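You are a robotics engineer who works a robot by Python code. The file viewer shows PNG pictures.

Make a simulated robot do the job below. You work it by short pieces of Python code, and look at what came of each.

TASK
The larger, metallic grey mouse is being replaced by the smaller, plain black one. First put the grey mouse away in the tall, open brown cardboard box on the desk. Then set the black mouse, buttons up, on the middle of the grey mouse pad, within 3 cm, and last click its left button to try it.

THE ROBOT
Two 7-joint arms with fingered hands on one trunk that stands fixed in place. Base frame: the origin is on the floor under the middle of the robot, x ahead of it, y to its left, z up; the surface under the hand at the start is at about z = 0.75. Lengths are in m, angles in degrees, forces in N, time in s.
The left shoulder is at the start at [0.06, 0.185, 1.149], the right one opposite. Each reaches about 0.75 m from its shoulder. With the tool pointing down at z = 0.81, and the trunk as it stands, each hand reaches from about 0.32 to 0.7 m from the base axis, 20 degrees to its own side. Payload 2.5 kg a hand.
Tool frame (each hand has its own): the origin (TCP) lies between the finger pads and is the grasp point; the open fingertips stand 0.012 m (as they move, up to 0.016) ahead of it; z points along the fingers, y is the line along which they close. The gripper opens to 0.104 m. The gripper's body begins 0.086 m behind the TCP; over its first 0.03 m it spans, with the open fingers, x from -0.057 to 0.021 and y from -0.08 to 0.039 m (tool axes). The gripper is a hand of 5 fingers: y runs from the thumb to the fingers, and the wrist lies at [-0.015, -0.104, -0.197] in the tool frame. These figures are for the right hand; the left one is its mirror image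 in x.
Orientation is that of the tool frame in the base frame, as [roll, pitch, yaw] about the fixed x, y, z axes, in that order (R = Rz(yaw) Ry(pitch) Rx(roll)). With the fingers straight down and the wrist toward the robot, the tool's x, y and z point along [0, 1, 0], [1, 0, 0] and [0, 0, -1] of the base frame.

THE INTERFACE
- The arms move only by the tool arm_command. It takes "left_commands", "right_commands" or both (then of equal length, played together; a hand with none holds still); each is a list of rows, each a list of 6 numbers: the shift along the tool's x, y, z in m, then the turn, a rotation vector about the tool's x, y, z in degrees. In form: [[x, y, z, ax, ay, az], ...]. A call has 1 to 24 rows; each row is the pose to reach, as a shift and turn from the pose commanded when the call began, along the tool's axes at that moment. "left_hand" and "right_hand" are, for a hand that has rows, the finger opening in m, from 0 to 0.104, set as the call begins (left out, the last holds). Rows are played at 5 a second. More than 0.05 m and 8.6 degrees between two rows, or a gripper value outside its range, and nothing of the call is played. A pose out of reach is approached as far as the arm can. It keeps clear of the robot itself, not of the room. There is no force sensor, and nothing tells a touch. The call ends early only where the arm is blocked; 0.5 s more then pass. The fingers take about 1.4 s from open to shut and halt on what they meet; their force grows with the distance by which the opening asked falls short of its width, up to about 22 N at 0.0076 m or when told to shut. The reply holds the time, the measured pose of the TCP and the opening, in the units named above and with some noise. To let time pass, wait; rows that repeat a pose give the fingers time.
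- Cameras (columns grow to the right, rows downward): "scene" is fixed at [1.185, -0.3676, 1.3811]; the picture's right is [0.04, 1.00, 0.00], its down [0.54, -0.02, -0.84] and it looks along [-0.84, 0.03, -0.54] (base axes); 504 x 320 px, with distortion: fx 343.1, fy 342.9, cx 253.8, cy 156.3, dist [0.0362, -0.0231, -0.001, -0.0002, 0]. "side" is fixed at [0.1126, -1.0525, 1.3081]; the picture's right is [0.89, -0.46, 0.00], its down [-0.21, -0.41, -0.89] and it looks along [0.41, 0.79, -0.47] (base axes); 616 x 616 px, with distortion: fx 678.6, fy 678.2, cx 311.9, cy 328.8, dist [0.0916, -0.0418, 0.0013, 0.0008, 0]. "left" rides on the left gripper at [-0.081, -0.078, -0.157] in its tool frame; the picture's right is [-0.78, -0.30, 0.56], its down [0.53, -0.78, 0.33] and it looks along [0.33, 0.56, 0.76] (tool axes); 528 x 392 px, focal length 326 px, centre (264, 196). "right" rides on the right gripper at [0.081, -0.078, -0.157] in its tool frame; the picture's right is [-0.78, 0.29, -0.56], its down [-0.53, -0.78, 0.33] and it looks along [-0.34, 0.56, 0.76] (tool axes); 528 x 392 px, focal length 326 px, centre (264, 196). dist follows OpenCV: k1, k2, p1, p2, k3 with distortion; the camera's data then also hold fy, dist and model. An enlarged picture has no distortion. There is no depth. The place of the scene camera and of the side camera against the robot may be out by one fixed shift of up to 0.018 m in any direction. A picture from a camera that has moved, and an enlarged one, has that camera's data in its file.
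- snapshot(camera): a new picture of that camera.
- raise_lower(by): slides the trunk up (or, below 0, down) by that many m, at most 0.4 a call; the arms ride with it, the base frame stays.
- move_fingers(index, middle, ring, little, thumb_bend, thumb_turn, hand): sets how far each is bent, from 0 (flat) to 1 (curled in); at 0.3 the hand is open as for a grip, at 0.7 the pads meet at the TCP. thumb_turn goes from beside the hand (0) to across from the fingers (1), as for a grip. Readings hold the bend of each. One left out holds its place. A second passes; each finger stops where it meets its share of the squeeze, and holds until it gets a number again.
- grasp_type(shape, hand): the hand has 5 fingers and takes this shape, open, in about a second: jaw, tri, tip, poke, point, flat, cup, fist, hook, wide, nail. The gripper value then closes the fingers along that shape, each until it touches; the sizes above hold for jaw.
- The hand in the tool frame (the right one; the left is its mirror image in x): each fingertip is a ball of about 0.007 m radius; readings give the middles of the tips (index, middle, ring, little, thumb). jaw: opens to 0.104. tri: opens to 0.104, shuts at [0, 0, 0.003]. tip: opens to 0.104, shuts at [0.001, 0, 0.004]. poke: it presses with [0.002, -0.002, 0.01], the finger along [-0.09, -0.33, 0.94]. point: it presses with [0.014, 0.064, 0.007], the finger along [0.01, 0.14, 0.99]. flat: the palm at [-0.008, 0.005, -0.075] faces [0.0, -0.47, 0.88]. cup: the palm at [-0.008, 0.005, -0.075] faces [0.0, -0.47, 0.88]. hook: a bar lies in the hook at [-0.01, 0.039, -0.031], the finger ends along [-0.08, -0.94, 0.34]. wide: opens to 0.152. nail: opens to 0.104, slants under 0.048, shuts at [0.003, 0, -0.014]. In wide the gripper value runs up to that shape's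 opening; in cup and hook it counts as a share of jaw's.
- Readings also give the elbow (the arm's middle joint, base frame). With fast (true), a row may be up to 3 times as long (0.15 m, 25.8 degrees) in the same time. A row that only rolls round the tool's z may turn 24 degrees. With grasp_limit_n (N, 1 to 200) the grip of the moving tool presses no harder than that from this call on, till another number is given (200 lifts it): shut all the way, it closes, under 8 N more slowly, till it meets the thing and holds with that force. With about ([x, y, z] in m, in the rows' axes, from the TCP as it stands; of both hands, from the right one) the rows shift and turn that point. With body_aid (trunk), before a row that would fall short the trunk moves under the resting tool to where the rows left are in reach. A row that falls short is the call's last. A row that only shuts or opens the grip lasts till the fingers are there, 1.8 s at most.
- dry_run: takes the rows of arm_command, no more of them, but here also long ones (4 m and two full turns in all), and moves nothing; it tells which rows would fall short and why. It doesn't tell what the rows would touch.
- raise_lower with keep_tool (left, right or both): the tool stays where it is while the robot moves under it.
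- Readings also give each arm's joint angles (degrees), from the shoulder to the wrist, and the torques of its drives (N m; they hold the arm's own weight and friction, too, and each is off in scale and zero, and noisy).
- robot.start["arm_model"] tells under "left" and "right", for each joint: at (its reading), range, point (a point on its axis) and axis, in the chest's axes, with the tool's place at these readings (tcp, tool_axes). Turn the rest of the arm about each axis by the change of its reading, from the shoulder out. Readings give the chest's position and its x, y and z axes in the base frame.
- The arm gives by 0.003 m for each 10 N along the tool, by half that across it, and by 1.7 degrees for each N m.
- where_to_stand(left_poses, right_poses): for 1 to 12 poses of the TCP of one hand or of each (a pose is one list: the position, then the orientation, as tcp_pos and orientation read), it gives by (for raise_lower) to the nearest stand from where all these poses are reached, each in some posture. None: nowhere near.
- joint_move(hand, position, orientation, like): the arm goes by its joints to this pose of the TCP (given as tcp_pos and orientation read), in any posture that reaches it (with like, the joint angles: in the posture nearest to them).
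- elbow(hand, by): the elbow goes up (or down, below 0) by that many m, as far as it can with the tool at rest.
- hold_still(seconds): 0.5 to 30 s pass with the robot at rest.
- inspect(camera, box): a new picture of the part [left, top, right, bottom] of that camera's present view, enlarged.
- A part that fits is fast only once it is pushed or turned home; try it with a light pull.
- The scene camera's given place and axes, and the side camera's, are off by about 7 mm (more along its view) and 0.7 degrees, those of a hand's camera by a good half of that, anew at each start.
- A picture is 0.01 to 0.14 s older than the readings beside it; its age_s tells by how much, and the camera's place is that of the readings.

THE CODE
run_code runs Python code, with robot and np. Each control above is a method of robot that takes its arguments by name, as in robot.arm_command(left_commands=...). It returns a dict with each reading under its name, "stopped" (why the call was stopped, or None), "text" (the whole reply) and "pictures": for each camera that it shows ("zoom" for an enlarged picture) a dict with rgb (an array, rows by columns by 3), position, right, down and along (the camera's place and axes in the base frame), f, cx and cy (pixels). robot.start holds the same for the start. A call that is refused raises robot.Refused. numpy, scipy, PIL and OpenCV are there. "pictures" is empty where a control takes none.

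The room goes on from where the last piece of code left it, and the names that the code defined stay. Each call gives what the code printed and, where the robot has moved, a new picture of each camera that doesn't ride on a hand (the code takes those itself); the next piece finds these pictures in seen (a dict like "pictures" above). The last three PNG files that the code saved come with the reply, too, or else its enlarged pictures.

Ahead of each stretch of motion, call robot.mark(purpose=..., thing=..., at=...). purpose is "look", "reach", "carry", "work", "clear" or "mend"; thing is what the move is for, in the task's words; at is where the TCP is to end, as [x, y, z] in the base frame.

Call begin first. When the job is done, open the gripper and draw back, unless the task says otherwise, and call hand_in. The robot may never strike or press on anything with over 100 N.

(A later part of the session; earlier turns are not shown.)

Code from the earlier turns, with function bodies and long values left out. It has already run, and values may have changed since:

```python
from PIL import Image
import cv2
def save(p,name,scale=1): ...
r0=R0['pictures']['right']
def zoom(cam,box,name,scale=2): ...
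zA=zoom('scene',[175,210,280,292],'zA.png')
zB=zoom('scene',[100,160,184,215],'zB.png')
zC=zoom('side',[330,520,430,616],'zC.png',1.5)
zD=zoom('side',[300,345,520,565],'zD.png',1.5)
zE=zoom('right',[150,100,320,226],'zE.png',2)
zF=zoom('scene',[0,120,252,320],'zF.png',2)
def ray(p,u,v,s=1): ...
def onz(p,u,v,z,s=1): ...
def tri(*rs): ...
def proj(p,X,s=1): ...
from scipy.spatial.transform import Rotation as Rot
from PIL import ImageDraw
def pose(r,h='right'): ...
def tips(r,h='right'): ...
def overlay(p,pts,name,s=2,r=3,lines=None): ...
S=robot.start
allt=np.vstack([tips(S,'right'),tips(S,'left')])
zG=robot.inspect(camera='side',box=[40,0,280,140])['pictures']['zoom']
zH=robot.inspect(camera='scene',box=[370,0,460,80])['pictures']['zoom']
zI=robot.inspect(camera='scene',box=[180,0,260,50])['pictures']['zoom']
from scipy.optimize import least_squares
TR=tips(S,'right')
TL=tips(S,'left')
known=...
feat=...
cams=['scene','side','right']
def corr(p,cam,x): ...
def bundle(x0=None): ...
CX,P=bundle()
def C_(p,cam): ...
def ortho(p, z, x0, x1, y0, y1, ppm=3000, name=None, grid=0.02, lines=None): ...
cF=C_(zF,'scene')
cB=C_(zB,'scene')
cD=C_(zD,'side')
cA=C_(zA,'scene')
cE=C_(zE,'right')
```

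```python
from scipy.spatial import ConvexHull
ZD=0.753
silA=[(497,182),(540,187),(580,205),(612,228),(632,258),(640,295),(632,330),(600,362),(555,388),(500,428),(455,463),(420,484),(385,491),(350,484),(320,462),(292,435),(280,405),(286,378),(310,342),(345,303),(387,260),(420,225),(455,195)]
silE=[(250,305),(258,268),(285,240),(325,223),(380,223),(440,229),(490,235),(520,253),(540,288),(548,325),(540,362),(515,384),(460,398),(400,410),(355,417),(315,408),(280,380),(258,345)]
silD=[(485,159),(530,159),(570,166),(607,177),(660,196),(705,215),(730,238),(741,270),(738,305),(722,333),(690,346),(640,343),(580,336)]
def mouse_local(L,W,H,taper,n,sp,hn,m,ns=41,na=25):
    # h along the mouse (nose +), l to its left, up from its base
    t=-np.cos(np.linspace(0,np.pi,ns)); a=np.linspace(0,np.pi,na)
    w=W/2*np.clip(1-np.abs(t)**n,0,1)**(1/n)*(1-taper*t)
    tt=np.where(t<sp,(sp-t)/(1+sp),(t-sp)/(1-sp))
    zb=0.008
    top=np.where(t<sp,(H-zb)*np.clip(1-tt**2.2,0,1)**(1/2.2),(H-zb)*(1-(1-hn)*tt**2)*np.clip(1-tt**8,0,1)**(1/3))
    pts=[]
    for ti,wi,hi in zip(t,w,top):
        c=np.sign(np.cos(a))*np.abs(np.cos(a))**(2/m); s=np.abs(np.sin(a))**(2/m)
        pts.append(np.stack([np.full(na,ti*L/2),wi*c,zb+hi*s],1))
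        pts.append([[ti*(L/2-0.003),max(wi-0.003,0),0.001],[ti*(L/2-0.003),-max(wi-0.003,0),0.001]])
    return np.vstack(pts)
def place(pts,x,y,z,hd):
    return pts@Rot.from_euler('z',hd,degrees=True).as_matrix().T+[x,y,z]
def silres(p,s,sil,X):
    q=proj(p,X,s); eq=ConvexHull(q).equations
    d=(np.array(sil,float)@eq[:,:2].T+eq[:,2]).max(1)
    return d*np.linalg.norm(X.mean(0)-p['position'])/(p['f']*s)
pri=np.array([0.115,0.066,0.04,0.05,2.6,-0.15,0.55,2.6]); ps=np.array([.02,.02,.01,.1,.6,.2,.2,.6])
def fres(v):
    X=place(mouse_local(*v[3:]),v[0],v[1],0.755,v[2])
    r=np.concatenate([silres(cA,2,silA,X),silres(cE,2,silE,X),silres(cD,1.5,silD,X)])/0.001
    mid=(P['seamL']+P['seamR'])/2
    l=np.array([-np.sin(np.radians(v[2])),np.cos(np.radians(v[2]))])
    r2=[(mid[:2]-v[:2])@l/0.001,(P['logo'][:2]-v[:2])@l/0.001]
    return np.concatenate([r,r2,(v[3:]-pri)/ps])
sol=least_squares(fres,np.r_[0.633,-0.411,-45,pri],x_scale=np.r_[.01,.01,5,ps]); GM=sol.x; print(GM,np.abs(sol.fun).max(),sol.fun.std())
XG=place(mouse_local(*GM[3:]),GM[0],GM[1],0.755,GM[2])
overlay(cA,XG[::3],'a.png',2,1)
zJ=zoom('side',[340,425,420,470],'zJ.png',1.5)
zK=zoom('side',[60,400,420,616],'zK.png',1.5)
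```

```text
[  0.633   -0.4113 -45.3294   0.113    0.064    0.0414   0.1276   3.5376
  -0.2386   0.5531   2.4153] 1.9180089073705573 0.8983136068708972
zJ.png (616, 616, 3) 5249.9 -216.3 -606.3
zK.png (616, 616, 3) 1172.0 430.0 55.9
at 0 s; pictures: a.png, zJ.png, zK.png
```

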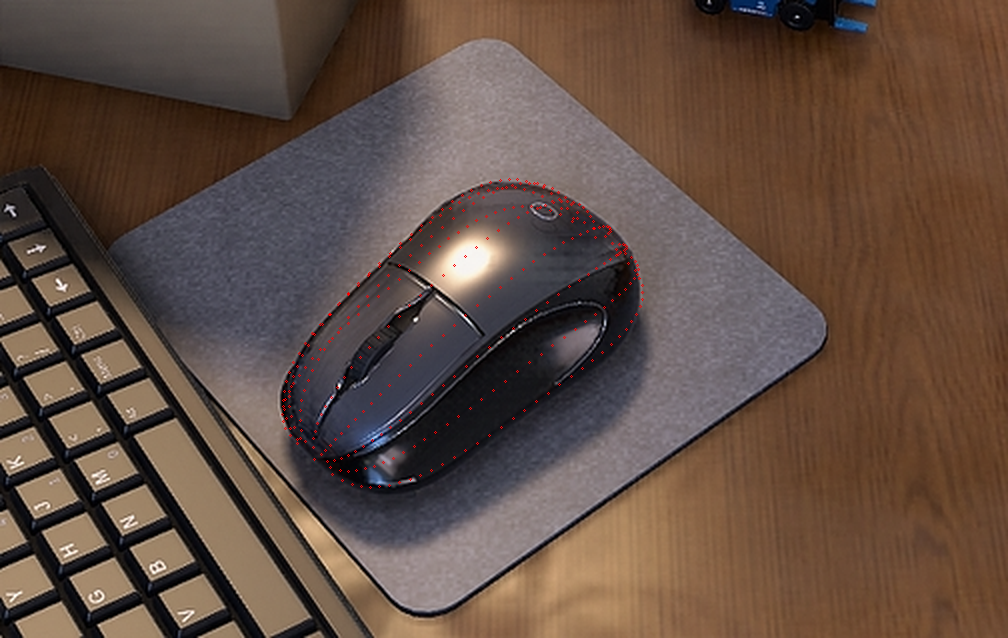

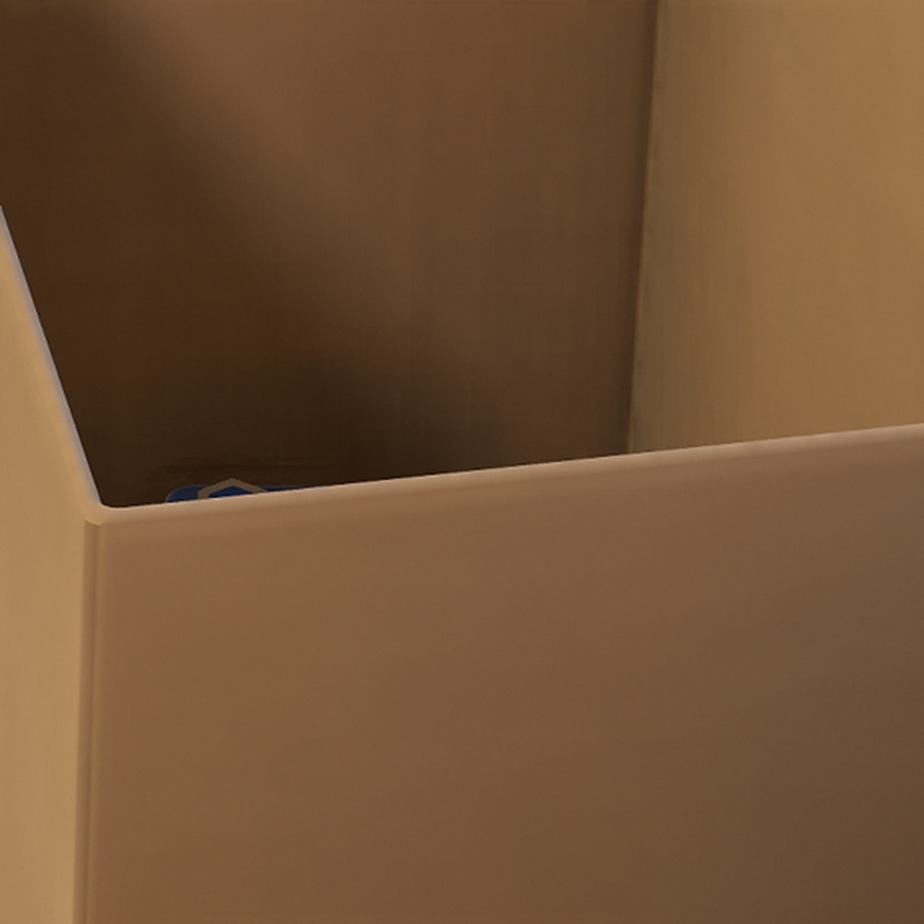

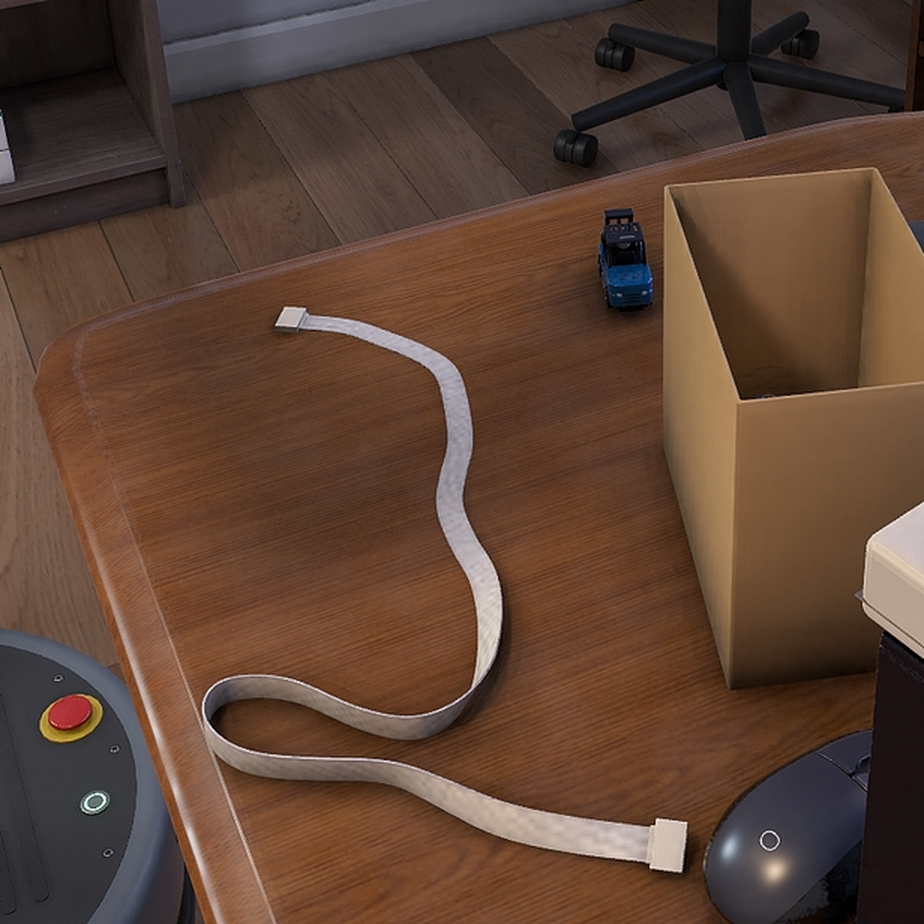

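```python
zL=zoom('side',[270,600,430,616],'zL.png',1.5)
cK=C_(zK,'side');cL=C_(zL,'side')
ortho(cK,0.753,0.15,0.50,-0.76,-0.40,ppm=2600,name='o4.png')
print('logo b',tri(ray(cK,769,840,1.5),ray(cB,380,200,2)))
print('plug',onz(cK,670,845,0.758,1.5))
print('fork',tri(ray(cK,624,232,1.5),ray(cF,858,255,2)))
```

```text
zL.png (616, 616, 3) 2654.5 161.8 -652.4
logo b (array([ 0.3474, -0.6837,  0.7852]), [0.0007, 0.0007])
plug [ 0.3254 -0.6495  0.758 ]
fork (array([ 0.4774, -0.31  ,  0.7899]), [0.0003, 0.0003])
at 0 s; pictures: zL.png, o4.png
```

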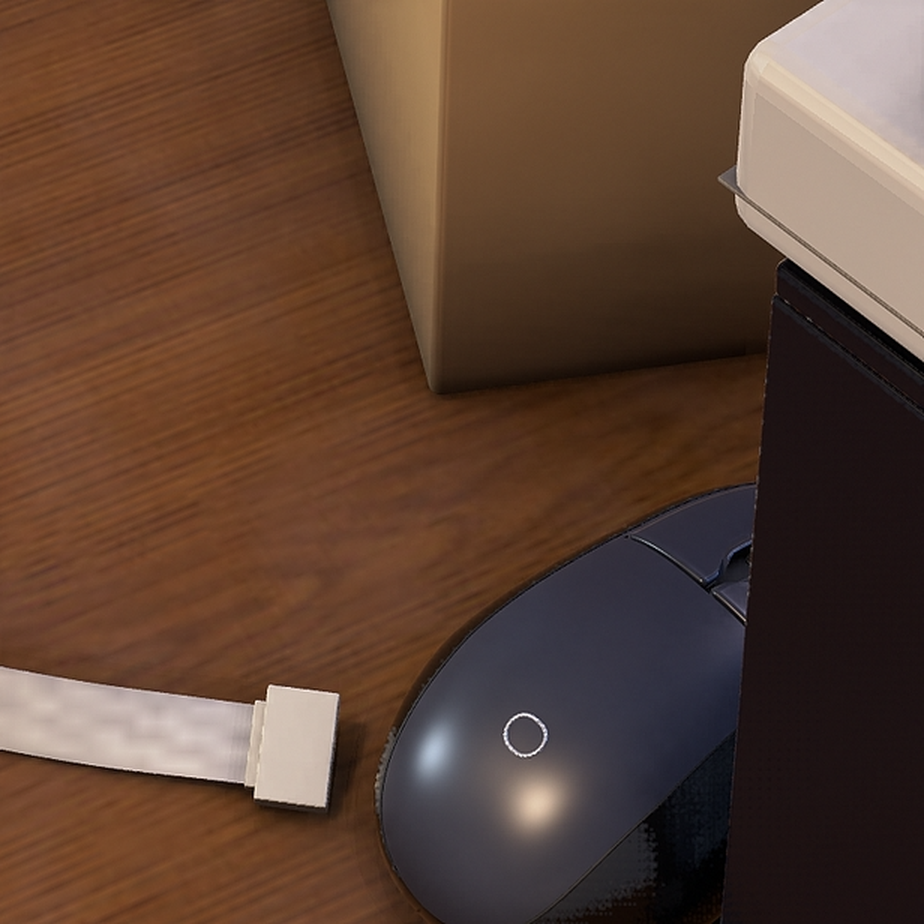

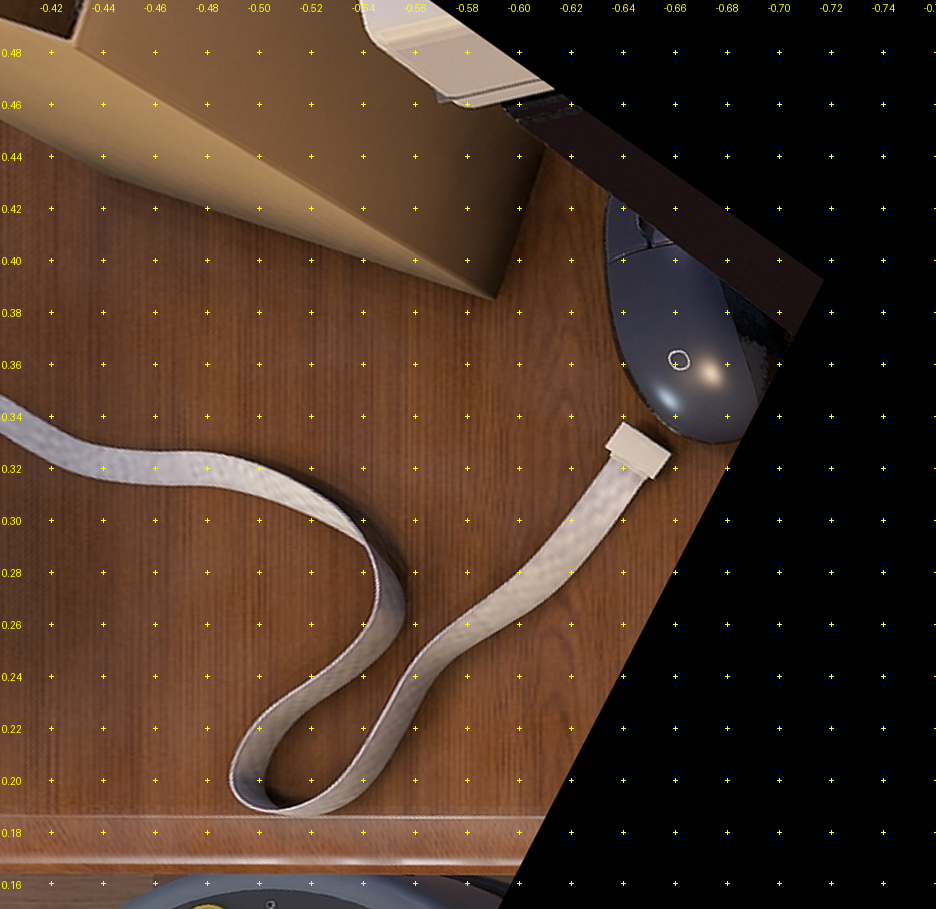

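```python
silB=[(430,190),(380,193),(340,204),(305,222),(285,252),(273,295),(271,345),(277,410),(292,450),(320,477),(360,491),(410,490),(450,473),(480,445)]
silL=[(755,484),(715,490),(670,505),(625,528),(560,564),(500,600),(450,640),(410,690),(386,740),(376,795),(381,850),(398,895),(420,922)]
logoB=tri(ray(cL,525,735,1.5),ray(cB,380,200,2))[0]
priB=np.array([0.10,0.06,0.035,0.05,2.6,-0.15,0.55,2.6])
def fresB(v):
    X=place(mouse_local(*v[3:]),v[0],v[1],ZD,v[2])
    r=np.concatenate([silres(cB,2,silB,X),silres(cL,1.5,silL,X)])/0.001
    l=np.array([-np.sin(np.radians(v[2])),np.cos(np.radians(v[2]))])
    r2=[(P['b_seamM'][:2]-v[:2])@l/0.001,(logoB[:2]-v[:2])@l/0.001]
    return np.concatenate([r,r2,(v[3:]-priB)/ps])
sol=least_squares(fresB,np.r_[0.375,-0.677,13,priB],x_scale=np.r_[.01,.01,5,ps]); BM=sol.x; print(BM,np.abs(sol.fun).max(),sol.fun.std())
XB=place(mouse_local(*BM[3:]),BM[0],BM[1],ZD,BM[2])
pr0=onz(cB,240,325,0.753,2); pr1=onz(cF,388,404,0.753,2)
pd=(pr1-pr0)/np.linalg.norm(pr1-pr0); pn=np.array([-pd[1],pd[0],0])
print('printer dir',np.degrees(np.arctan2(pd[1],pd[0])),'gap',((XB-pr0)@pn).min(),'centre dist',(np.r_[BM[:2],ZD]-pr0)@pn,'along',((XB-pr0)@pd).min(),((XB-pr0)@pd).max())
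# printer near vertical edge by two views
print(tri(ray(cL,782,262,1.5),ray(cF,367,84,2)))
for z in (0.753,0.8,0.85,0.9): print(z,proj(cL,[pr0[0],pr0[1],z],1.5),proj(cB,[pr0[0],pr0[1],z],2))
zM=zoom('scene',[60,110,160,260],'zM.png',2)
zN=zoom('scene',[85,120,135,165],'zN.png',2)
```

```text
[ 0.3775 -0.6772 12.2132  0.1048  0.0586  0.034   0.0667  2.5987 -0.1896
  0.637   2.8715] 0.7932585253325601 0.350565633938845
printer dir 12.703714525132593 gap 0.011573244772009222 centre dist 0.040990416041954345 along -0.020900199268092196 0.08391266208720154
(array([ 0.3659, -0.717 ,  0.9055]), [0.0022, 0.0022])
0.753 [[ 703.6231 1056.9044]] [[240.1575 325.0015]]
0.8 [[720.4957 852.0235]] [[198.4324 176.3481]]
0.85 [[739.8878 616.5473]] [[151.6294   9.6035]]
0.9 [[760.9563 360.7167]] [[ 102.1258 -166.7619]]
zM.png (319, 504, 3) 732.2 554.9 98.5
zN.png (319, 504, 3) 2439.9 1268.3 256.8
at 0 s; pictures: zM.png, zN.png
```

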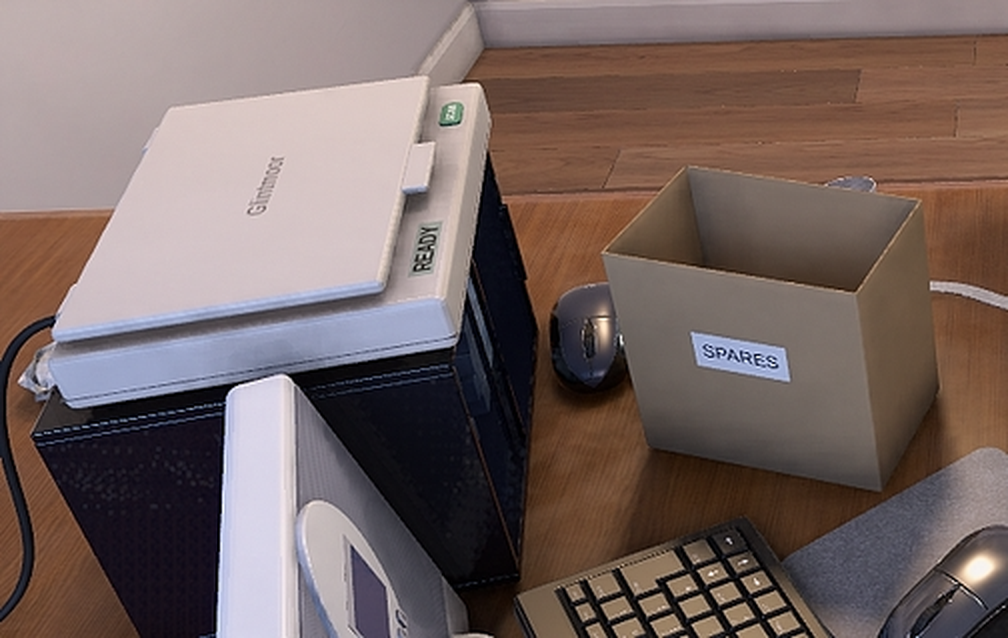

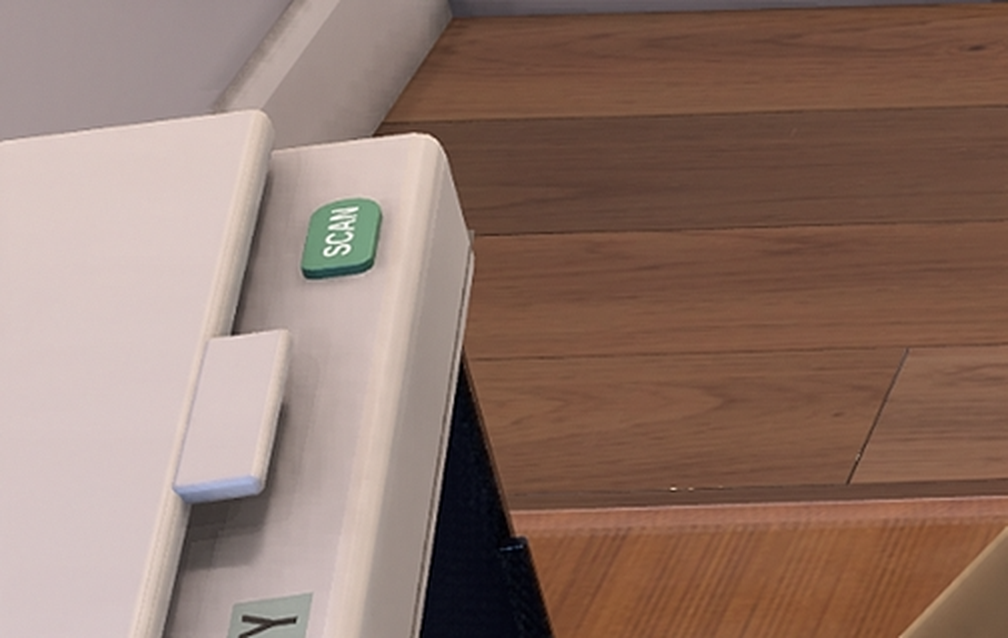

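```python
AM=S['arm_model']['right']
q_at=np.array(AM['at']); RNG=np.array(AM['range']); JP=np.array(AM['point']); JA=np.array(AM['axis']); JA/=np.linalg.norm(JA,axis=1)[:,None]
T0=np.array(AM['tcp']); R0_=Rot.from_matrix(np.array(AM['tool_axes']).T).as_matrix()
CP=np.array(S['chest position']); CR=Rot.from_matrix(np.array(S['chest axes']).T).as_matrix()
def fk(q,dz=0,full=False):
    R=np.eye(3);t=np.zeros(3);pts=[]
    for i in range(7):
        pts.append(R@JP[i]+t)
        Ri=Rot.from_rotvec(JA[i]*np.radians(q[i]-q_at[i])).as_matrix()
        t=t+R@(JP[i]-Ri@JP[i]); R=R@Ri
    p=CP+[0,0,dz]+CR@(R@T0+t); Rr=CR@R@R0_
    if full: return p,Rr,CP+[0,0,dz]+np.array(pts)@CR.T
    return p,Rr
def ik(p,R,q0,dz=0,w=1e-4):
    def r(q):
        a,B=fk(q,dz); return np.r_[(a-p),0.2*Rot.from_matrix(B@R.T).as_rotvec(),w*np.radians(q-q0)]
    s=least_squares(r,np.clip(q0,RNG[:,0]+2.1,RNG[:,1]-2.1),bounds=(RNG[:,0]+2,RNG[:,1]-2),x_scale=50,max_nfev=60)
    return s.x,np.linalg.norm(s.fun[:6])
def ori(yh,ty=0,tx=0):
    # y heading yh; then turned about own y by ty, about own x by tx
    y=np.array([np.cos(np.radians(yh)),np.sin(np.radians(yh)),0]); z=np.array([0,0,-1.]); x=np.cross(y,z)
    return np.stack([x,y,z],1)@Rot.from_euler('y',ty,degrees=True).as_matrix()@Rot.from_euler('x',tx,degrees=True).as_matrix()
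def eul(R): return Rot.from_matrix(R).as_euler('xyz',degrees=True)
print(fk(q_at),S['right_tcp_pos'])
WR=np.array([-0.015,-0.104,-0.197])
def allik(p,R,dz,n=14):
    rng=np.random.default_rng(0); out=[]
    for k in range(n):
        q0=q_at if k==0 else rng.uniform(RNG[:,0],RNG[:,1])
        q,e=ik(p,R,q0,dz)
        if e<1e-3: out.append(q)
    return out
tests={'grey c1':(np.array([0.62,-0.398,0.772]),ori(44.7,45)),
'grey c2':(np.array([0.62,-0.398,0.78]),ori(-135.3,-35)),
'box -u':(np.array([0.447,-0.525,0.83]),ori(-108,0)),
'box +u':(np.array([0.47,-0.535,0.83]),ori(72,0)),
'black':(np.array([0.3765,-0.672,0.765]),ori(12.2,-18))}
for n,(p,R) in tests.items():
    w=p+R@WR; print(n,'x',R[:,0],'z',R[:,2],'wrist',w,'hd',np.linalg.norm(w[:2]-[0.06,-0.185]))
    print('  ',robot.where_to_stand(right_poses=[list(p)+list(eul(R))])['text'])
```

```text
(array([ 0.2632, -0.3803,  1.1941]), array([[ 0.0009,  1.    ,  0.0018],
       [ 1.    , -0.0009, -0.0011],
       [-0.0011,  0.0018, -1.    ]])) [0.2659, -0.3817, 1.193]
grey c1 x [-0.4974  0.5026  0.7071] z [-0.4974  0.5026 -0.7071] wrist [ 0.6515 -0.5777  0.9007] hd 0.710010458642431
   by: None
grey c2 x [ 0.5762 -0.5823 -0.5736] z [-0.4035  0.4077 -0.8192] wrist [ 0.7648 -0.3964  0.95  ] hd 0.7357916160809215
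   by: None
box -u x [ 0.9511 -0.309   0.    ] z [ 0.  0. -1.] wrist [ 0.4649 -0.4215  1.027 ] hd 0.4688626404929287
   by: -0.1
box +u x [-0.9511  0.309   0.    ] z [ 0.  0. -1.] wrist [ 0.4521 -0.6385  1.027 ] hd 0.599556184771168
   by: None
black x [-0.201   0.9296 -0.309 ] z [ 0.0653 -0.302  -0.9511] wrist [ 0.265  -0.6484  0.957 ] hd 0.5067371520160195
   by: None
at 0 s; pictures: scene, side
```

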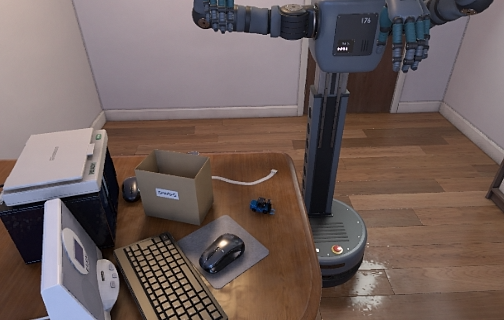

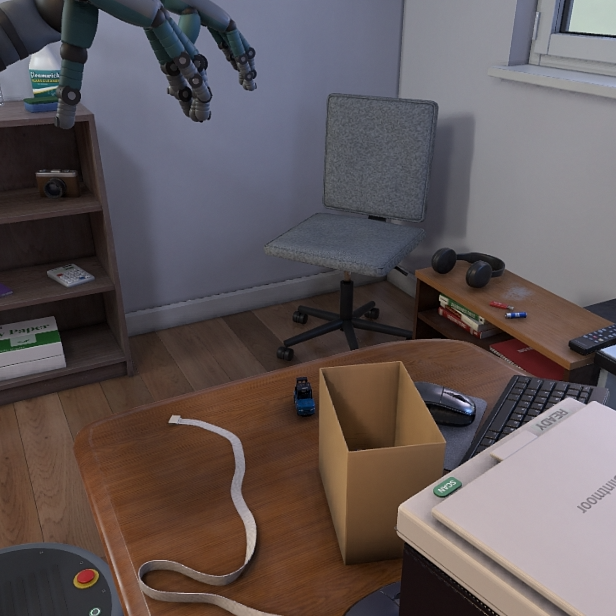

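```python
import time
tests={'grey c1':(np.array([0.62,-0.398,0.772]),ori(44.7,-45)),
'grey c2':(np.array([0.62,-0.398,0.78]),ori(-135.3,35)),
'box -u':(np.array([0.447,-0.525,0.83]),ori(-108,0)),
'black':(np.array([0.3765,-0.672,0.765]),ori(12.2,-18)),
'black25':(np.array([0.3765,-0.672,0.765]),ori(12.2,-25)),
'black30':(np.array([0.3765,-0.672,0.765]),ori(12.2,-30)),
'black yaw':(np.array([0.3765,-0.672,0.765]),ori(0,-20)),
}
t=time.time()
for n,(p,R) in tests.items():
    w=p+R@WR; print(n,'wrist',w,'hd',np.linalg.norm(w[:2]-[0.06,-0.185]).round(3),robot.where_to_stand(right_poses=[list(p)+list(eul(R))])['text'])
    for dz in (-0.1,-0.2):
        qs=allik(p,R,dz,5)
        for q in qs[:3]: print('    ',dz,q.round(0),'elbow',fk(q,dz,True)[2][3])
print(time.time()-t)
```

```text
grey c1 wrist [ 0.4556 -0.3797  0.9219] hd 0.441 by: -0.2
     -0.1 [ 51.  54. -53.  68.  59. -30. -47.] elbow [ 0.2014 -0.3945  0.9503]
     -0.1 [  95.   53. -130.   68.   46.   -6.    7.] elbow [ 0.2343 -0.3928  1.0506]
     -0.1 [  97.    2.  134.   68.  -44.  -48. -170.] elbow [ 0.3292 -0.2113  1.0675]
     -0.2 [ 61.  58. -49.  75.  61. -45. -47.] elbow [ 0.2037 -0.4054  0.8828]
     -0.2 [ 116.   55. -140.   75.  -93.   14.  150.] elbow [ 0.2153 -0.3992  1.0088]
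     -0.2 [ 118.    7.  144.   75.  -66.  -40. -167.] elbow [ 0.3025 -0.2294  1.0616]
grey c2 wrist [ 0.6058 -0.2358  0.9328] hd 0.548 by: None
box -u wrist [ 0.4649 -0.4215  1.027 ] hd 0.469 by: -0.1
     -0.1 [  65.   56.  -50.   63.   32. -109.   98.] elbow [ 0.2125 -0.4017  0.9906]
     -0.1 [  52.   27.   14.   63.  146.  108. -116.] elbow [ 0.2606 -0.3123  0.9181]
     -0.1 [  57.   51.  -32.   63. -162.  112.  -89.] elbow [ 0.2185 -0.3891  0.9664]
     -0.2 [  96.   59.  -81.   60.   48. -112.   97.] elbow [ 0.2165 -0.4057  0.968 ]
     -0.2 [  94.   59.  -78.   60. -134.  113.  -84.] elbow [ 0.2173 -0.4054  0.9649]
     -0.2 [ 124.   10.  135.   60.   -5.   60. -103.] elbow [ 0.2857 -0.2479  1.0851]
black wrist [ 0.265  -0.6484  0.957 ] hd 0.507 by: None
     -0.1 [ 31.  76. -28.  33. 111. -53. -80.] elbow [ 0.1138 -0.4453  0.9947]
     -0.1 [  98.   58.  145.   33. -102.  -55. -118.] elbow [ 0.194  -0.4209  1.0502]
     -0.1 [  87.   52.  124.   33.  -73.  -64. -117.] elbow [ 0.2122 -0.4087  1.0293]
     -0.2 [ 47.  83. -32.  41. 100. -64. -69.] elbow [ 0.102  -0.4525  0.9331]
     -0.2 [ 136.   61.  145.   41. -145.  -52. -103.] elbow [ 0.1579 -0.4262  1.0252]
     -0.2 [ 108.   48.  109.   41.  -82.  -71. -113.] elbow [ 0.2199 -0.3993  0.9942]
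black25 wrist [ 0.2601 -0.6259  0.9499] hd 0.484 by: -0.2
     -0.1 [ 26.  86. -47.  50. 131. -34. -80.] elbow [ 0.0862 -0.454   1.0261]
     -0.1 [  92.   45.  122.   50.  -66.  -61. -133.] elbow [ 0.2383 -0.3894  1.0452]
     -0.1 [  0.  74.   8.  50. -85.  47. 109.] elbow [ 0.0801 -0.4456  0.9765]
     -0.2 [ 50.  93. -54.  55. 112. -48. -65.] elbow [ 0.0687 -0.4559  0.9571]
     -0.2 [ 147.   58.  139.   55. -143.  -38. -114.] elbow [ 0.1461 -0.4206  1.0519]
     -0.2 [ 112.   42.  110.   55.  -79.  -65. -127.] elbow [ 0.2376 -0.3793  1.0143]
black30 wrist [ 0.2568 -0.6104  0.9431] hd 0.469 by: -0.2
     -0.1 [ 41.  90. -69.  57. 134. -24. -80.] elbow [ 0.0772 -0.4555  1.04  ]
     -0.1 [  94.   42.  122.   57.  -60.  -59. -143.] elbow [ 0.2499 -0.3787  1.0514]
     -0.1 [-17.  77.  13.  57. -81.  36. 113.] elbow [ 0.0628 -0.4497  0.9901]
     -0.2 [ 58.  97. -65.  63. 109. -40. -62.] elbow [ 0.0535 -0.4558  0.9627]
     -0.2 [ 156.   59.  139.   63. -147.  -28. -119.] elbow [ 0.1276 -0.4228  1.0602]
     -0.2 [ 114.   38.  111.   63.  -74.  -62. -136.] elbow [ 0.2462 -0.3676  1.0232]
black yaw wrist [ 0.2725 -0.6187  0.9552] hd 0.483 by: -0.2
     -0.1 [ 28.  86. -46.  51. 114. -34. -54.] elbow [ 0.0892 -0.4535  1.024 ]
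     -0.1 [ 113.   55.  145.   51. -106.  -37. -120.] elbow [ 0.2004 -0.4134  1.0902]
     -0.1 [  93.   43.  120.   51.  -67.  -56. -118.] elbow [ 0.2471 -0.3814  1.0478]
     -0.2 [ 52.  91. -52.  56. 100. -50. -45.] elbow [ 0.0749 -0.4558  0.953 ]
     -0.2 [ 144.   55.  139.   56. -143.  -35.  -98.] elbow [ 0.1593 -0.4129  1.0573]
     -0.2 [ 111.   39.  108.   56.  -79.  -61. -112.] elbow [ 0.247  -0.3707  1.013 ]
3.653402090072632
at 0 s; pictures: scene, side
```

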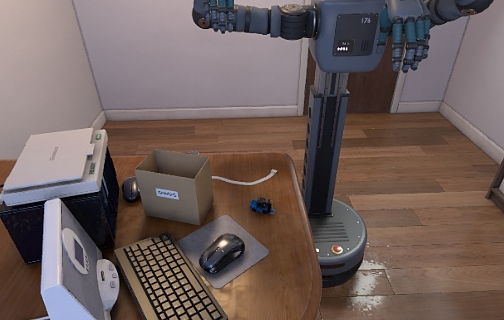

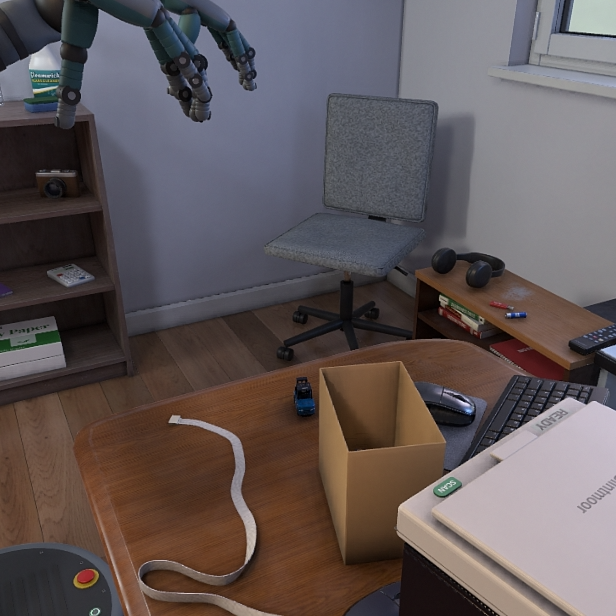

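```python
cG=C_(zG,'side'); p_,R_=pose(S)
def ontoolx(c,u,v,s,x,p_,R_):
    o,d=ray(c,u,v,s); o=(o-p_)@R_; d=d@R_; return o+d*(x-o[0])/d[0]
for n,uv,x in [('thIP',(120,371),-0.004),('thMCP',(133,210),0.012),('thtip',(102,469),0),('lfPIP',(547,232),-0.053),('lfDIP',(597,309),-0.051),('lfMCP',(457,75),-0.048),('rfPIP',(604,243),-0.036),('rfDIP',(632,362),-0.036),('ffPIP',(511,260),0.004),('ffDIP',(556,359),0.0)]:
    print(n,ontoolx(cG,*uv,1.5,x,p_,R_))
zO=robot.inspect(camera='side',box=[0,0,60,20])['pictures']['zoom']
zO=zoom('side',[0,0,300,20],'zO.png',1.5)
zP=zoom('scene',[170,0,300,10],'zP.png',2)
zQ=zoom('scene',[340,0,504,10],'zQ.png',2)
```

```text
thIP [-0.004  -0.051  -0.0197]
thMCP [ 0.012  -0.0401 -0.0518]
thtip [-0.     -0.0578  0.0021]
lfPIP [-0.053   0.0365 -0.0496]
lfDIP [-0.051   0.0472 -0.0325]
lfMCP [-0.048   0.021  -0.0814]
rfPIP [-0.036   0.0551 -0.0445]
rfDIP [-0.036   0.0597 -0.0179]
ffPIP [ 0.004   0.0447 -0.037 ]
ffDIP [ 0.      0.0526 -0.0141]
zO.png (616, 616, 3) 1432.4 640.8 684.3
zP.png (319, 504, 3) 1339.9 324.5 642.7
zQ.png (319, 504, 3) 1072.5 -267.2 514.4
at 0 s; pictures: zO.png, zP.png, zQ.png
```

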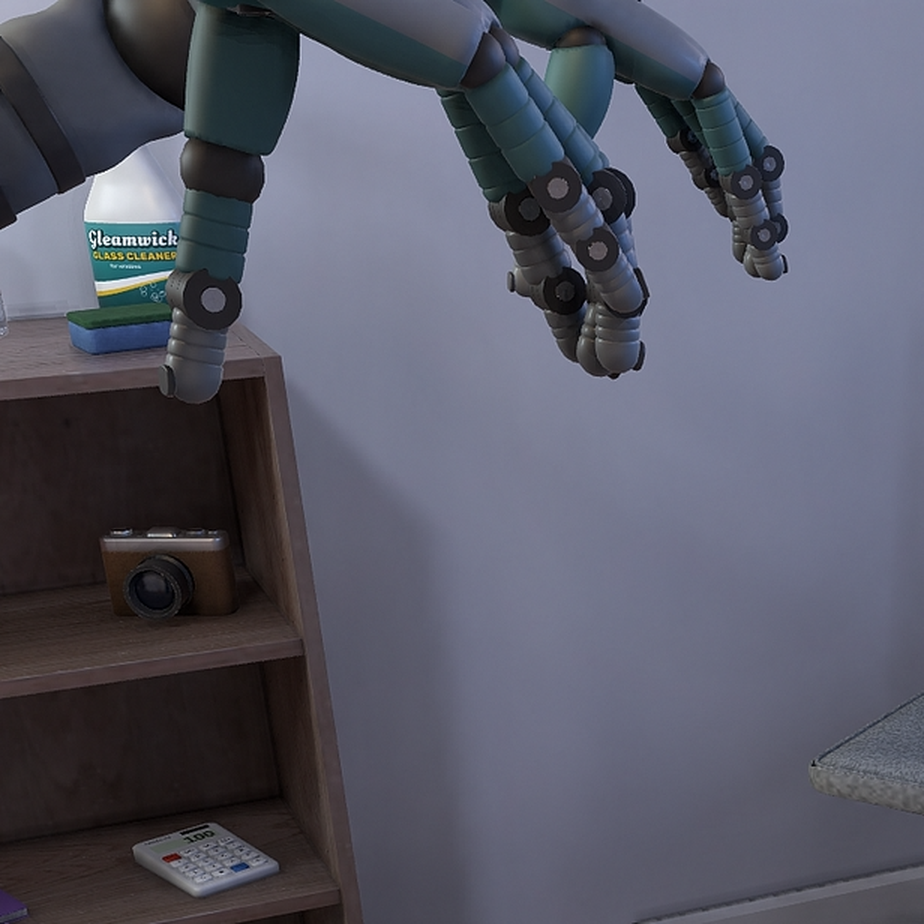

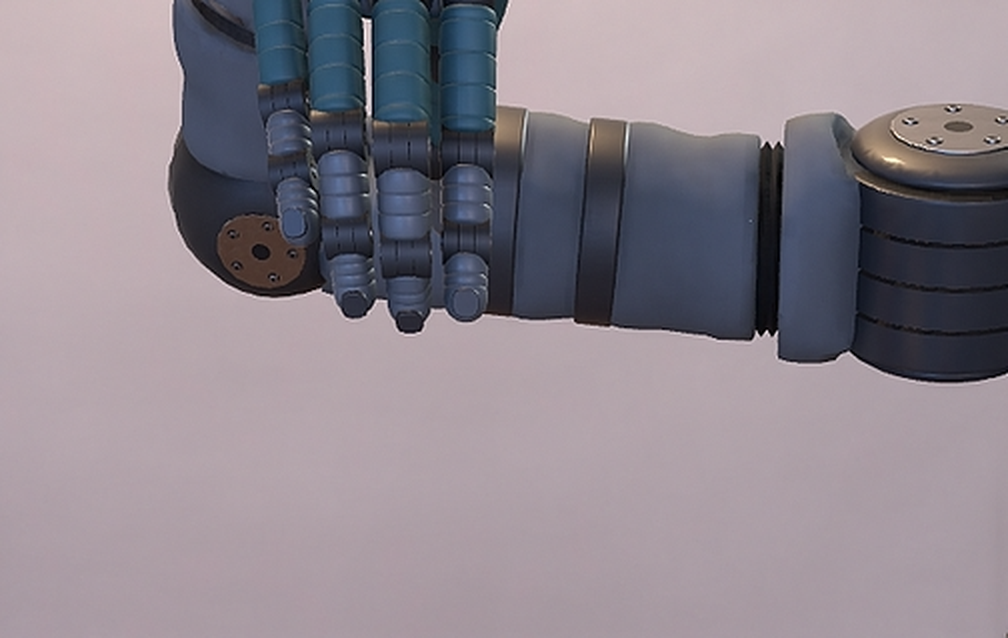

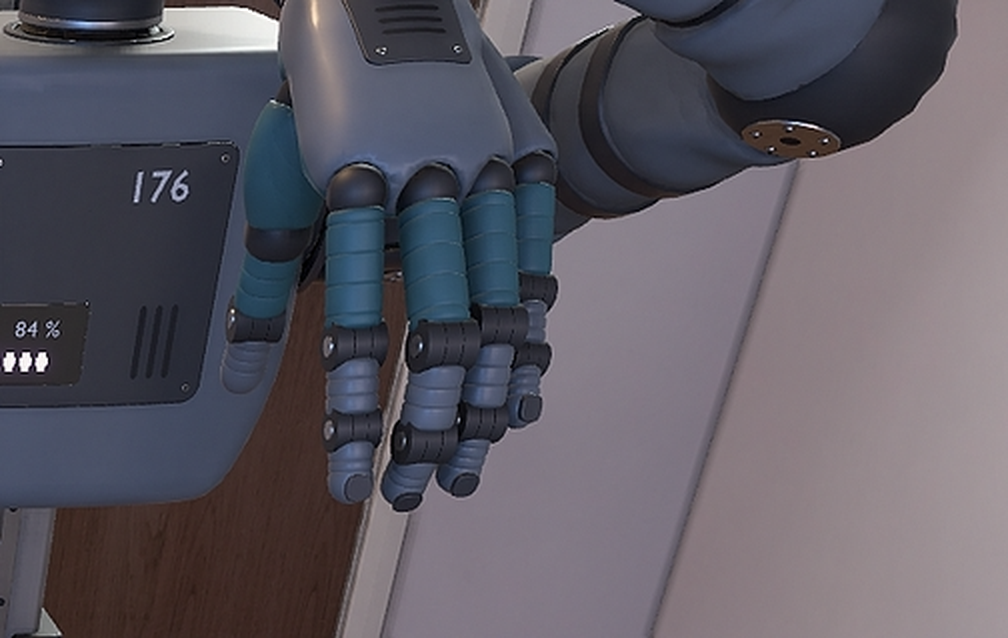

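```python
def caps(a,b,ra,rb=None,n=None):
    a=np.array(a,float);b=np.array(b,float); rb=ra if rb is None else rb
    n=n or max(2,int(np.linalg.norm(b-a)/0.005)+1); t=np.linspace(0,1,n)[:,None]
    return np.hstack([a+(b-a)*t,ra+(rb-ra)*t])
def finger(mcp,tip,L,xs):
    # planar 3-link with equal bends, tip given
    d=np.array(tip[1:])-np.array(mcp[1:]); D=np.linalg.norm(d)
    def chain(b): 
        return np.cumsum([[l*np.sin(-k*b),l*np.cos(k*b)] for k,l in zip((0,1,1.7),L)],0)
    bs=np.linspace(0,1.6,81); b=bs[np.argmin([abs(np.linalg.norm(chain(b)[-1])-D) for b in bs])]
    c=chain(b); a=np.arctan2(d[0],d[1])-np.arctan2(c[-1][0],c[-1][1])
    M=np.array([[np.cos(a),np.sin(a)],[-np.sin(a),np.cos(a)]]); c=c@M.T+mcp[1:]
    pip=[xs[0],*c[0]];dip=[xs[1],*c[1]]
    return np.vstack([caps(mcp,pip,0.010,0.009),caps(pip,dip,0.009,0.008),caps(dip,tip,0.008,0.0075)])
def handmodel(g=None,tp=None,cam=True):
    if tp is None:
        y=g/2+0.007; dz=0.005*(1-((g-0.052)/0.052)**2) if g<=0.104 else -(g-0.104)*0.33
        tp=np.array([[0.006,y,0.003+dz],[-0.011,y,0.004+dz],[-0.028,y+.001,dz],[-0.043,y,-0.016+dz],[0,-y-.001,0.002+dz]])
    tp=np.array(tp)
    parts=[finger([0.007,0.024,-0.076],tp[0],(0.045,0.024,0.019),(0.006,0.006)),
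     finger([-0.014,0.029,-0.079],tp[1],(0.05,0.029,0.02),(-0.014,-0.013)),
     finger([-0.033,0.027,-0.081],tp[2],(0.046,0.027,0.019),(-0.033,-0.03)),
     finger([-0.049,0.021,-0.082],tp[3],(0.037,0.02,0.017),(-0.049,-0.046))]
    base=np.array([0.010,-0.033,-0.095]); mcp=base+(tp[4]-base)*0.44+[0.004,0,0]
    parts+= [caps(base,mcp,0.014,0.013),caps(mcp,tp[4],0.010,0.008)]
    for x in np.linspace(-0.045,0.008,6): parts.append(caps([x,0.022,-0.082],[-0.015+(x+0.018)*0.7,-0.055,-0.122],0.013,0.02))
    parts.append(caps([-0.015,-0.06,-0.135],WR,0.03,0.04))
    if cam: parts.append(caps([0.081,-0.078,-0.157],[0.088,-0.089,-0.172],0.02)); parts.append(caps([0.081,-0.078,-0.165],[0,-0.085,-0.17],0.012))
    return np.vstack(parts)
BC=(P['A']+P['B']+P['C']+P['D'])/4; bu=(P['B']-P['A']+P['C']-P['D']); bu[2]=0; bu/=np.linalg.norm(bu); bw=np.array([bu[1],-bu[0],0])
BL=((P['B']-P['A']+P['C']-P['D'])@bu)/4; BW=((P['D']-P['A']+P['C']-P['B'])@bw)/4; ZR=BC[2]
print(BC,bu,BL,BW)
def boxdist(X):
    d=X[:,:3]-BC; a=np.abs(d@bu)-(BL-0.001); b=np.abs(d@bw)-(BW-0.001)
    s=np.where((a<0)&(b<0),-np.maximum(a,b),np.hypot(np.maximum(a,0),np.maximum(b,0)))
    return np.hypot(s,np.maximum(d[:,2],0))-0.001-(X[:,3] if X.shape[1]>3 else 0)
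def boxin(X):
    # signed clearance for things that should be inside when under the rim
    d=X[:,:3]-BC; a=np.abs(d@bu)-(BL-0.002); b=np.abs(d@bw)-(BW-0.002); s=-np.maximum(a,b)
    h=d[:,2]
    v=np.where(h<0,s,np.where(s>0,np.hypot(s,h),h))
    return v-(X[:,3] if X.shape[1]>3 else 0)
def W_(M,p,R):
    o=M.copy(); o[:,:3]=M[:,:3]@R.T+p; return o
hd=np.radians(GM[2]); gh=np.array([np.cos(hd),np.sin(hd),0])
from scipy.optimize import minimize
H62=handmodel(0.062);H76=handmodel(0.076)
for al in (35,45,50):
  for back in (0.012,0.02):
    pg=np.r_[GM[:2],0.775]-back*gh; Rg=ori(GM[2]+90,-al)
    Ml=((XG-pg)@Rg)[::2]
    def mk(v):
        R=ori(-108+v[2],v[3],v[4]); p=BC+v[0]*bu+v[1]*bw; p[2]=0
        p[2]=ZD+0.004-(Ml@R.T)[:,2].min(); return p,R
    def cl(v):
        p,R=mk(v); return min(boxin(W_(H76,p,R)).min(),boxin(W_(H62,p,R)).min(),boxin(W_(Ml,p,R)).min())
    best=None
    for y0 in (-15,0,15):
        s=minimize(lambda v:-cl(v*[.01,.01,10,10,10]),np.array([0,1,y0/10,0,0.0])+0.1,method='Nelder-Mead',options=dict(maxfev=700,initial_simplex=np.array([0,1,y0/10,0,0.0])+np.vstack([np.zeros(5),np.eye(5)*0.7])))
        if best is None or s.fun<best.fun: best=s
    v=best.x*[.01,.01,10,10,10]; p,R=mk(v); print(al,back,'clear',-best.fun,v,p)
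```

```text
[ 0.4557 -0.5313  0.9022] [0.309  0.9511 0.    ] 0.07858292081577535 0.048902172625614054
35 0.012 clear -0.0032621095852764376 [-0.0047  0.0048  7.3985 -0.6255  2.2397] [ 0.4588 -0.5372  0.8097]
35 0.02 clear -0.00035536843288307834 [-0.0005  0.0066 37.0201  5.2073  2.0713] [ 0.4618 -0.5339  0.819 ]
45 0.012 clear 0.00025836134790124116 [-0.0082  0.0013 26.4744 -1.5649 -0.0158] [ 0.4543 -0.5396  0.8158]
45 0.02 clear 0.003037461724069636 [-0.0039  0.004  35.9754  2.9214 -0.9121] [ 0.4582 -0.5363  0.8243]
50 0.012 clear 0.0032064462300092043 [-0.0066 -0.0004 40.8219 -7.9451 -5.9186] [ 0.4532 -0.5375  0.8151]
50 0.02 clear 0.004812949069311316 [-0.0036  0.0027 35.0293  0.0877 -4.4107] [ 0.4572 -0.5356  0.8255]
at 0 s; pictures: none, as the robot has not moved
```

```python
from scipy.spatial.transform import Slerp, RotationSpline
from scipy.interpolate import CubicSpline, PchipInterpolator
def path(wps,vmax=0.04,wmax=7.0,nmin=2,ease=True):
    # wps: list of (p,R); smooth curve through them, eased at both ends
    ps_=np.array([w[0] for w in wps]); Rs=Rot.from_matrix([w[1] for w in wps])
    seg=[max(np.linalg.norm(ps_[i+1]-ps_[i])/vmax,np.degrees((Rs[i].inv()*Rs[i+1]).magnitude())/wmax,1e-3) for i in range(len(wps)-1)]
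    s=np.r_[0,np.cumsum(seg)]
    fp=PchipInterpolator(s,ps_); fr=RotationSpline(s,Rs) if len(wps)>2 else Slerp(s,Rs)
    n=max(nmin,int(np.ceil(s[-1]+(1.5 if ease else 0))))
    while True:
        w=np.ones(n)
        if ease and n>=4: w[0]=0.5; w[-1]=0.35; w[-2]=0.75
        t=np.clip(np.r_[0,np.cumsum(w)]/w.sum()*s[-1],0,s[-1]); pp=fp(t); rr=fr(t)
        if np.linalg.norm(np.diff(pp,axis=0),axis=1).max()<0.049 and np.degrees((rr[:-1].inv()*rr[1:]).magnitude()).max()<8.4: break
        n+=1
    return [(pp[i],rr[i].as_matrix()) for i in range(1,n+1)]
def rows(p0,R0,poses):
    return [[float(a) for a in np.r_[R0.T@(p-p0),Rot.from_matrix(R0.T@R).as_rotvec(degrees=True)]] for p,R in poses]
def boxsolid(X):
    d=X[:,:3]-BC; a=np.abs(d@bu)-BL; b=np.abs(d@bw)-BW; h=d[:,2]
    v=np.stack([a,b,h],1); return np.linalg.norm(np.maximum(v,0),axis=1)+np.minimum(v.max(1),0)-X[:,3]
def printerd(X):
    d=X[:,:3]-pr0; al=d@pd; la=d@pn
    def bx(a0,a1,l1,z0,z1):
        v=np.stack([np.maximum(a0-al,al-a1),la-l1,np.maximum(z0-X[:,2],X[:,2]-z1)],1); return np.linalg.norm(np.maximum(v,0),axis=1)+np.minimum(v.max(1),0)
    return np.minimum(bx(0,0.24,0.001,0.7,0.915),bx(-0.003,0.24,0.008,0.912,0.965))-X[:,3]
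def forkd(X):
    v=np.stack([np.abs(X[:,0]-0.478)-0.018,np.abs(X[:,1]+0.308)-0.036,X[:,2]-0.793],1); return np.linalg.norm(np.maximum(v,0),axis=1)+np.minimum(v.max(1),0)-X[:,3]
def check(poses,HM,q,dz,boxf=boxsolid,pr=True):
    for i,(p,R) in enumerate(poses):
        q,e=ik(p,R,q,dz,w=1e-3); J=fk(q,dz,True)[2]; X=W_(HM,p,R); F=caps(J[3],J[5],0.045,0.04)
        if pr: print(i,p.round(3),'box %.3f arm-box %.3f prn %.3f fork %.3f desk %.3f'%(boxf(X).min(),boxsolid(F).min(),printerd(X).min(),forkd(X).min(),(X[:,2]-X[:,3]).min()-ZD),q.round(0),'%.4f'%e)
    return q
DZ=-0.11
Rg=ori(GM[2]+90,-50); pg=np.r_[GM[:2],0.773]-0.02*gh
p0,R0=pose(S); p0=p0+[0,0,DZ]
ppre=pg+[0,0,0.075]-0.015*gh
PP=path([(p0,R0),(np.array([0.50,-0.365,0.97]),ori(32,-34)),(ppre,Rg)])
H104=handmodel(0.104)
q=check(PP+[(pg,Rg)],H104,q_at,DZ)
print(robot.dry_run(right_commands=rows(p0,R0,PP))['text'])
```

```text
0 [ 0.285 -0.379  1.078] box 0.194 arm-box 0.339 prn 0.313 fork 0.299 desk 0.315 [  79.   92.  -17.  110.  100. -112.   18.] 0.0000
1 [ 0.321 -0.373  1.067] box 0.176 arm-box 0.313 prn 0.313 fork 0.277 desk 0.303 [  78.   86.  -20.  111.   93. -110.   13.] 0.0000
2 [ 0.356 -0.37   1.054] box 0.162 arm-box 0.293 prn 0.312 fork 0.255 desk 0.289 [  76.   82.  -22.  111.   87. -106.    8.] 0.0000
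3 [ 0.39  -0.367  1.038] box 0.152 arm-box 0.276 prn 0.310 fork 0.235 desk 0.274 [  74.   78.  -25.  111.   81. -102.    2.] 0.0000
4 [ 0.422 -0.366  1.021] box 0.136 arm-box 0.259 prn 0.307 fork 0.217 desk 0.257 [ 72.  75. -28. 110.  75. -97.  -4.] 0.0000
5 [ 0.452 -0.365  1.003] box 0.107 arm-box 0.241 prn 0.300 fork 0.198 desk 0.238 [ 69.  73. -31. 109.  70. -91.  -9.] 0.0000
6 [ 0.482 -0.365  0.983] box 0.083 arm-box 0.221 prn 0.289 fork 0.181 desk 0.217 [ 66.  70. -34. 107.  65. -85. -15.] 0.0000
7 [ 0.509 -0.365  0.963] box 0.068 arm-box 0.199 prn 0.278 fork 0.167 desk 0.196 [ 64.  68. -36. 104.  61. -78. -19.] 0.0000
8 [ 0.536 -0.368  0.939] box 0.055 arm-box 0.174 prn 0.267 fork 0.148 desk 0.172 [ 60.  66. -38. 101.  57. -71. -24.] 0.0000
9 [ 0.561 -0.372  0.912] box 0.047 arm-box 0.144 prn 0.254 fork 0.128 desk 0.145 [ 57.  65. -40.  97.  53. -62. -28.] 0.0000
10 [ 0.584 -0.378  0.882] box 0.046 arm-box 0.112 prn 0.243 fork 0.112 desk 0.116 [ 54.  62. -42.  92.  50. -53. -32.] 0.0000
11 [ 0.601 -0.384  0.859] box 0.048 arm-box 0.086 prn 0.237 fork 0.094 desk 0.092 [ 52.  60. -43.  87.  49. -46. -36.] 0.0000
12 [ 0.608 -0.386  0.848] box 0.050 arm-box 0.074 prn 0.234 fork 0.078 desk 0.081 [ 51.  59. -44.  84.  49. -43. -39.] 0.0000
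13 [ 0.619 -0.397  0.773] box 0.033 arm-box 0.030 prn 0.222 fork 0.006 desk 0.006 [ 46.  54. -46.  73.  47. -30. -42.] 0.0000
every row is in reach
right fingertips at the last pose, as now bent (base frame): [[0.648, -0.344, 0.952], [0.657, -0.352, 0.965], [0.662, -0.357, 0.98], [0.657, -0.355, 1.004], [0.567, -0.429, 0.957]]
at 0 s; pictures: scene, side
```

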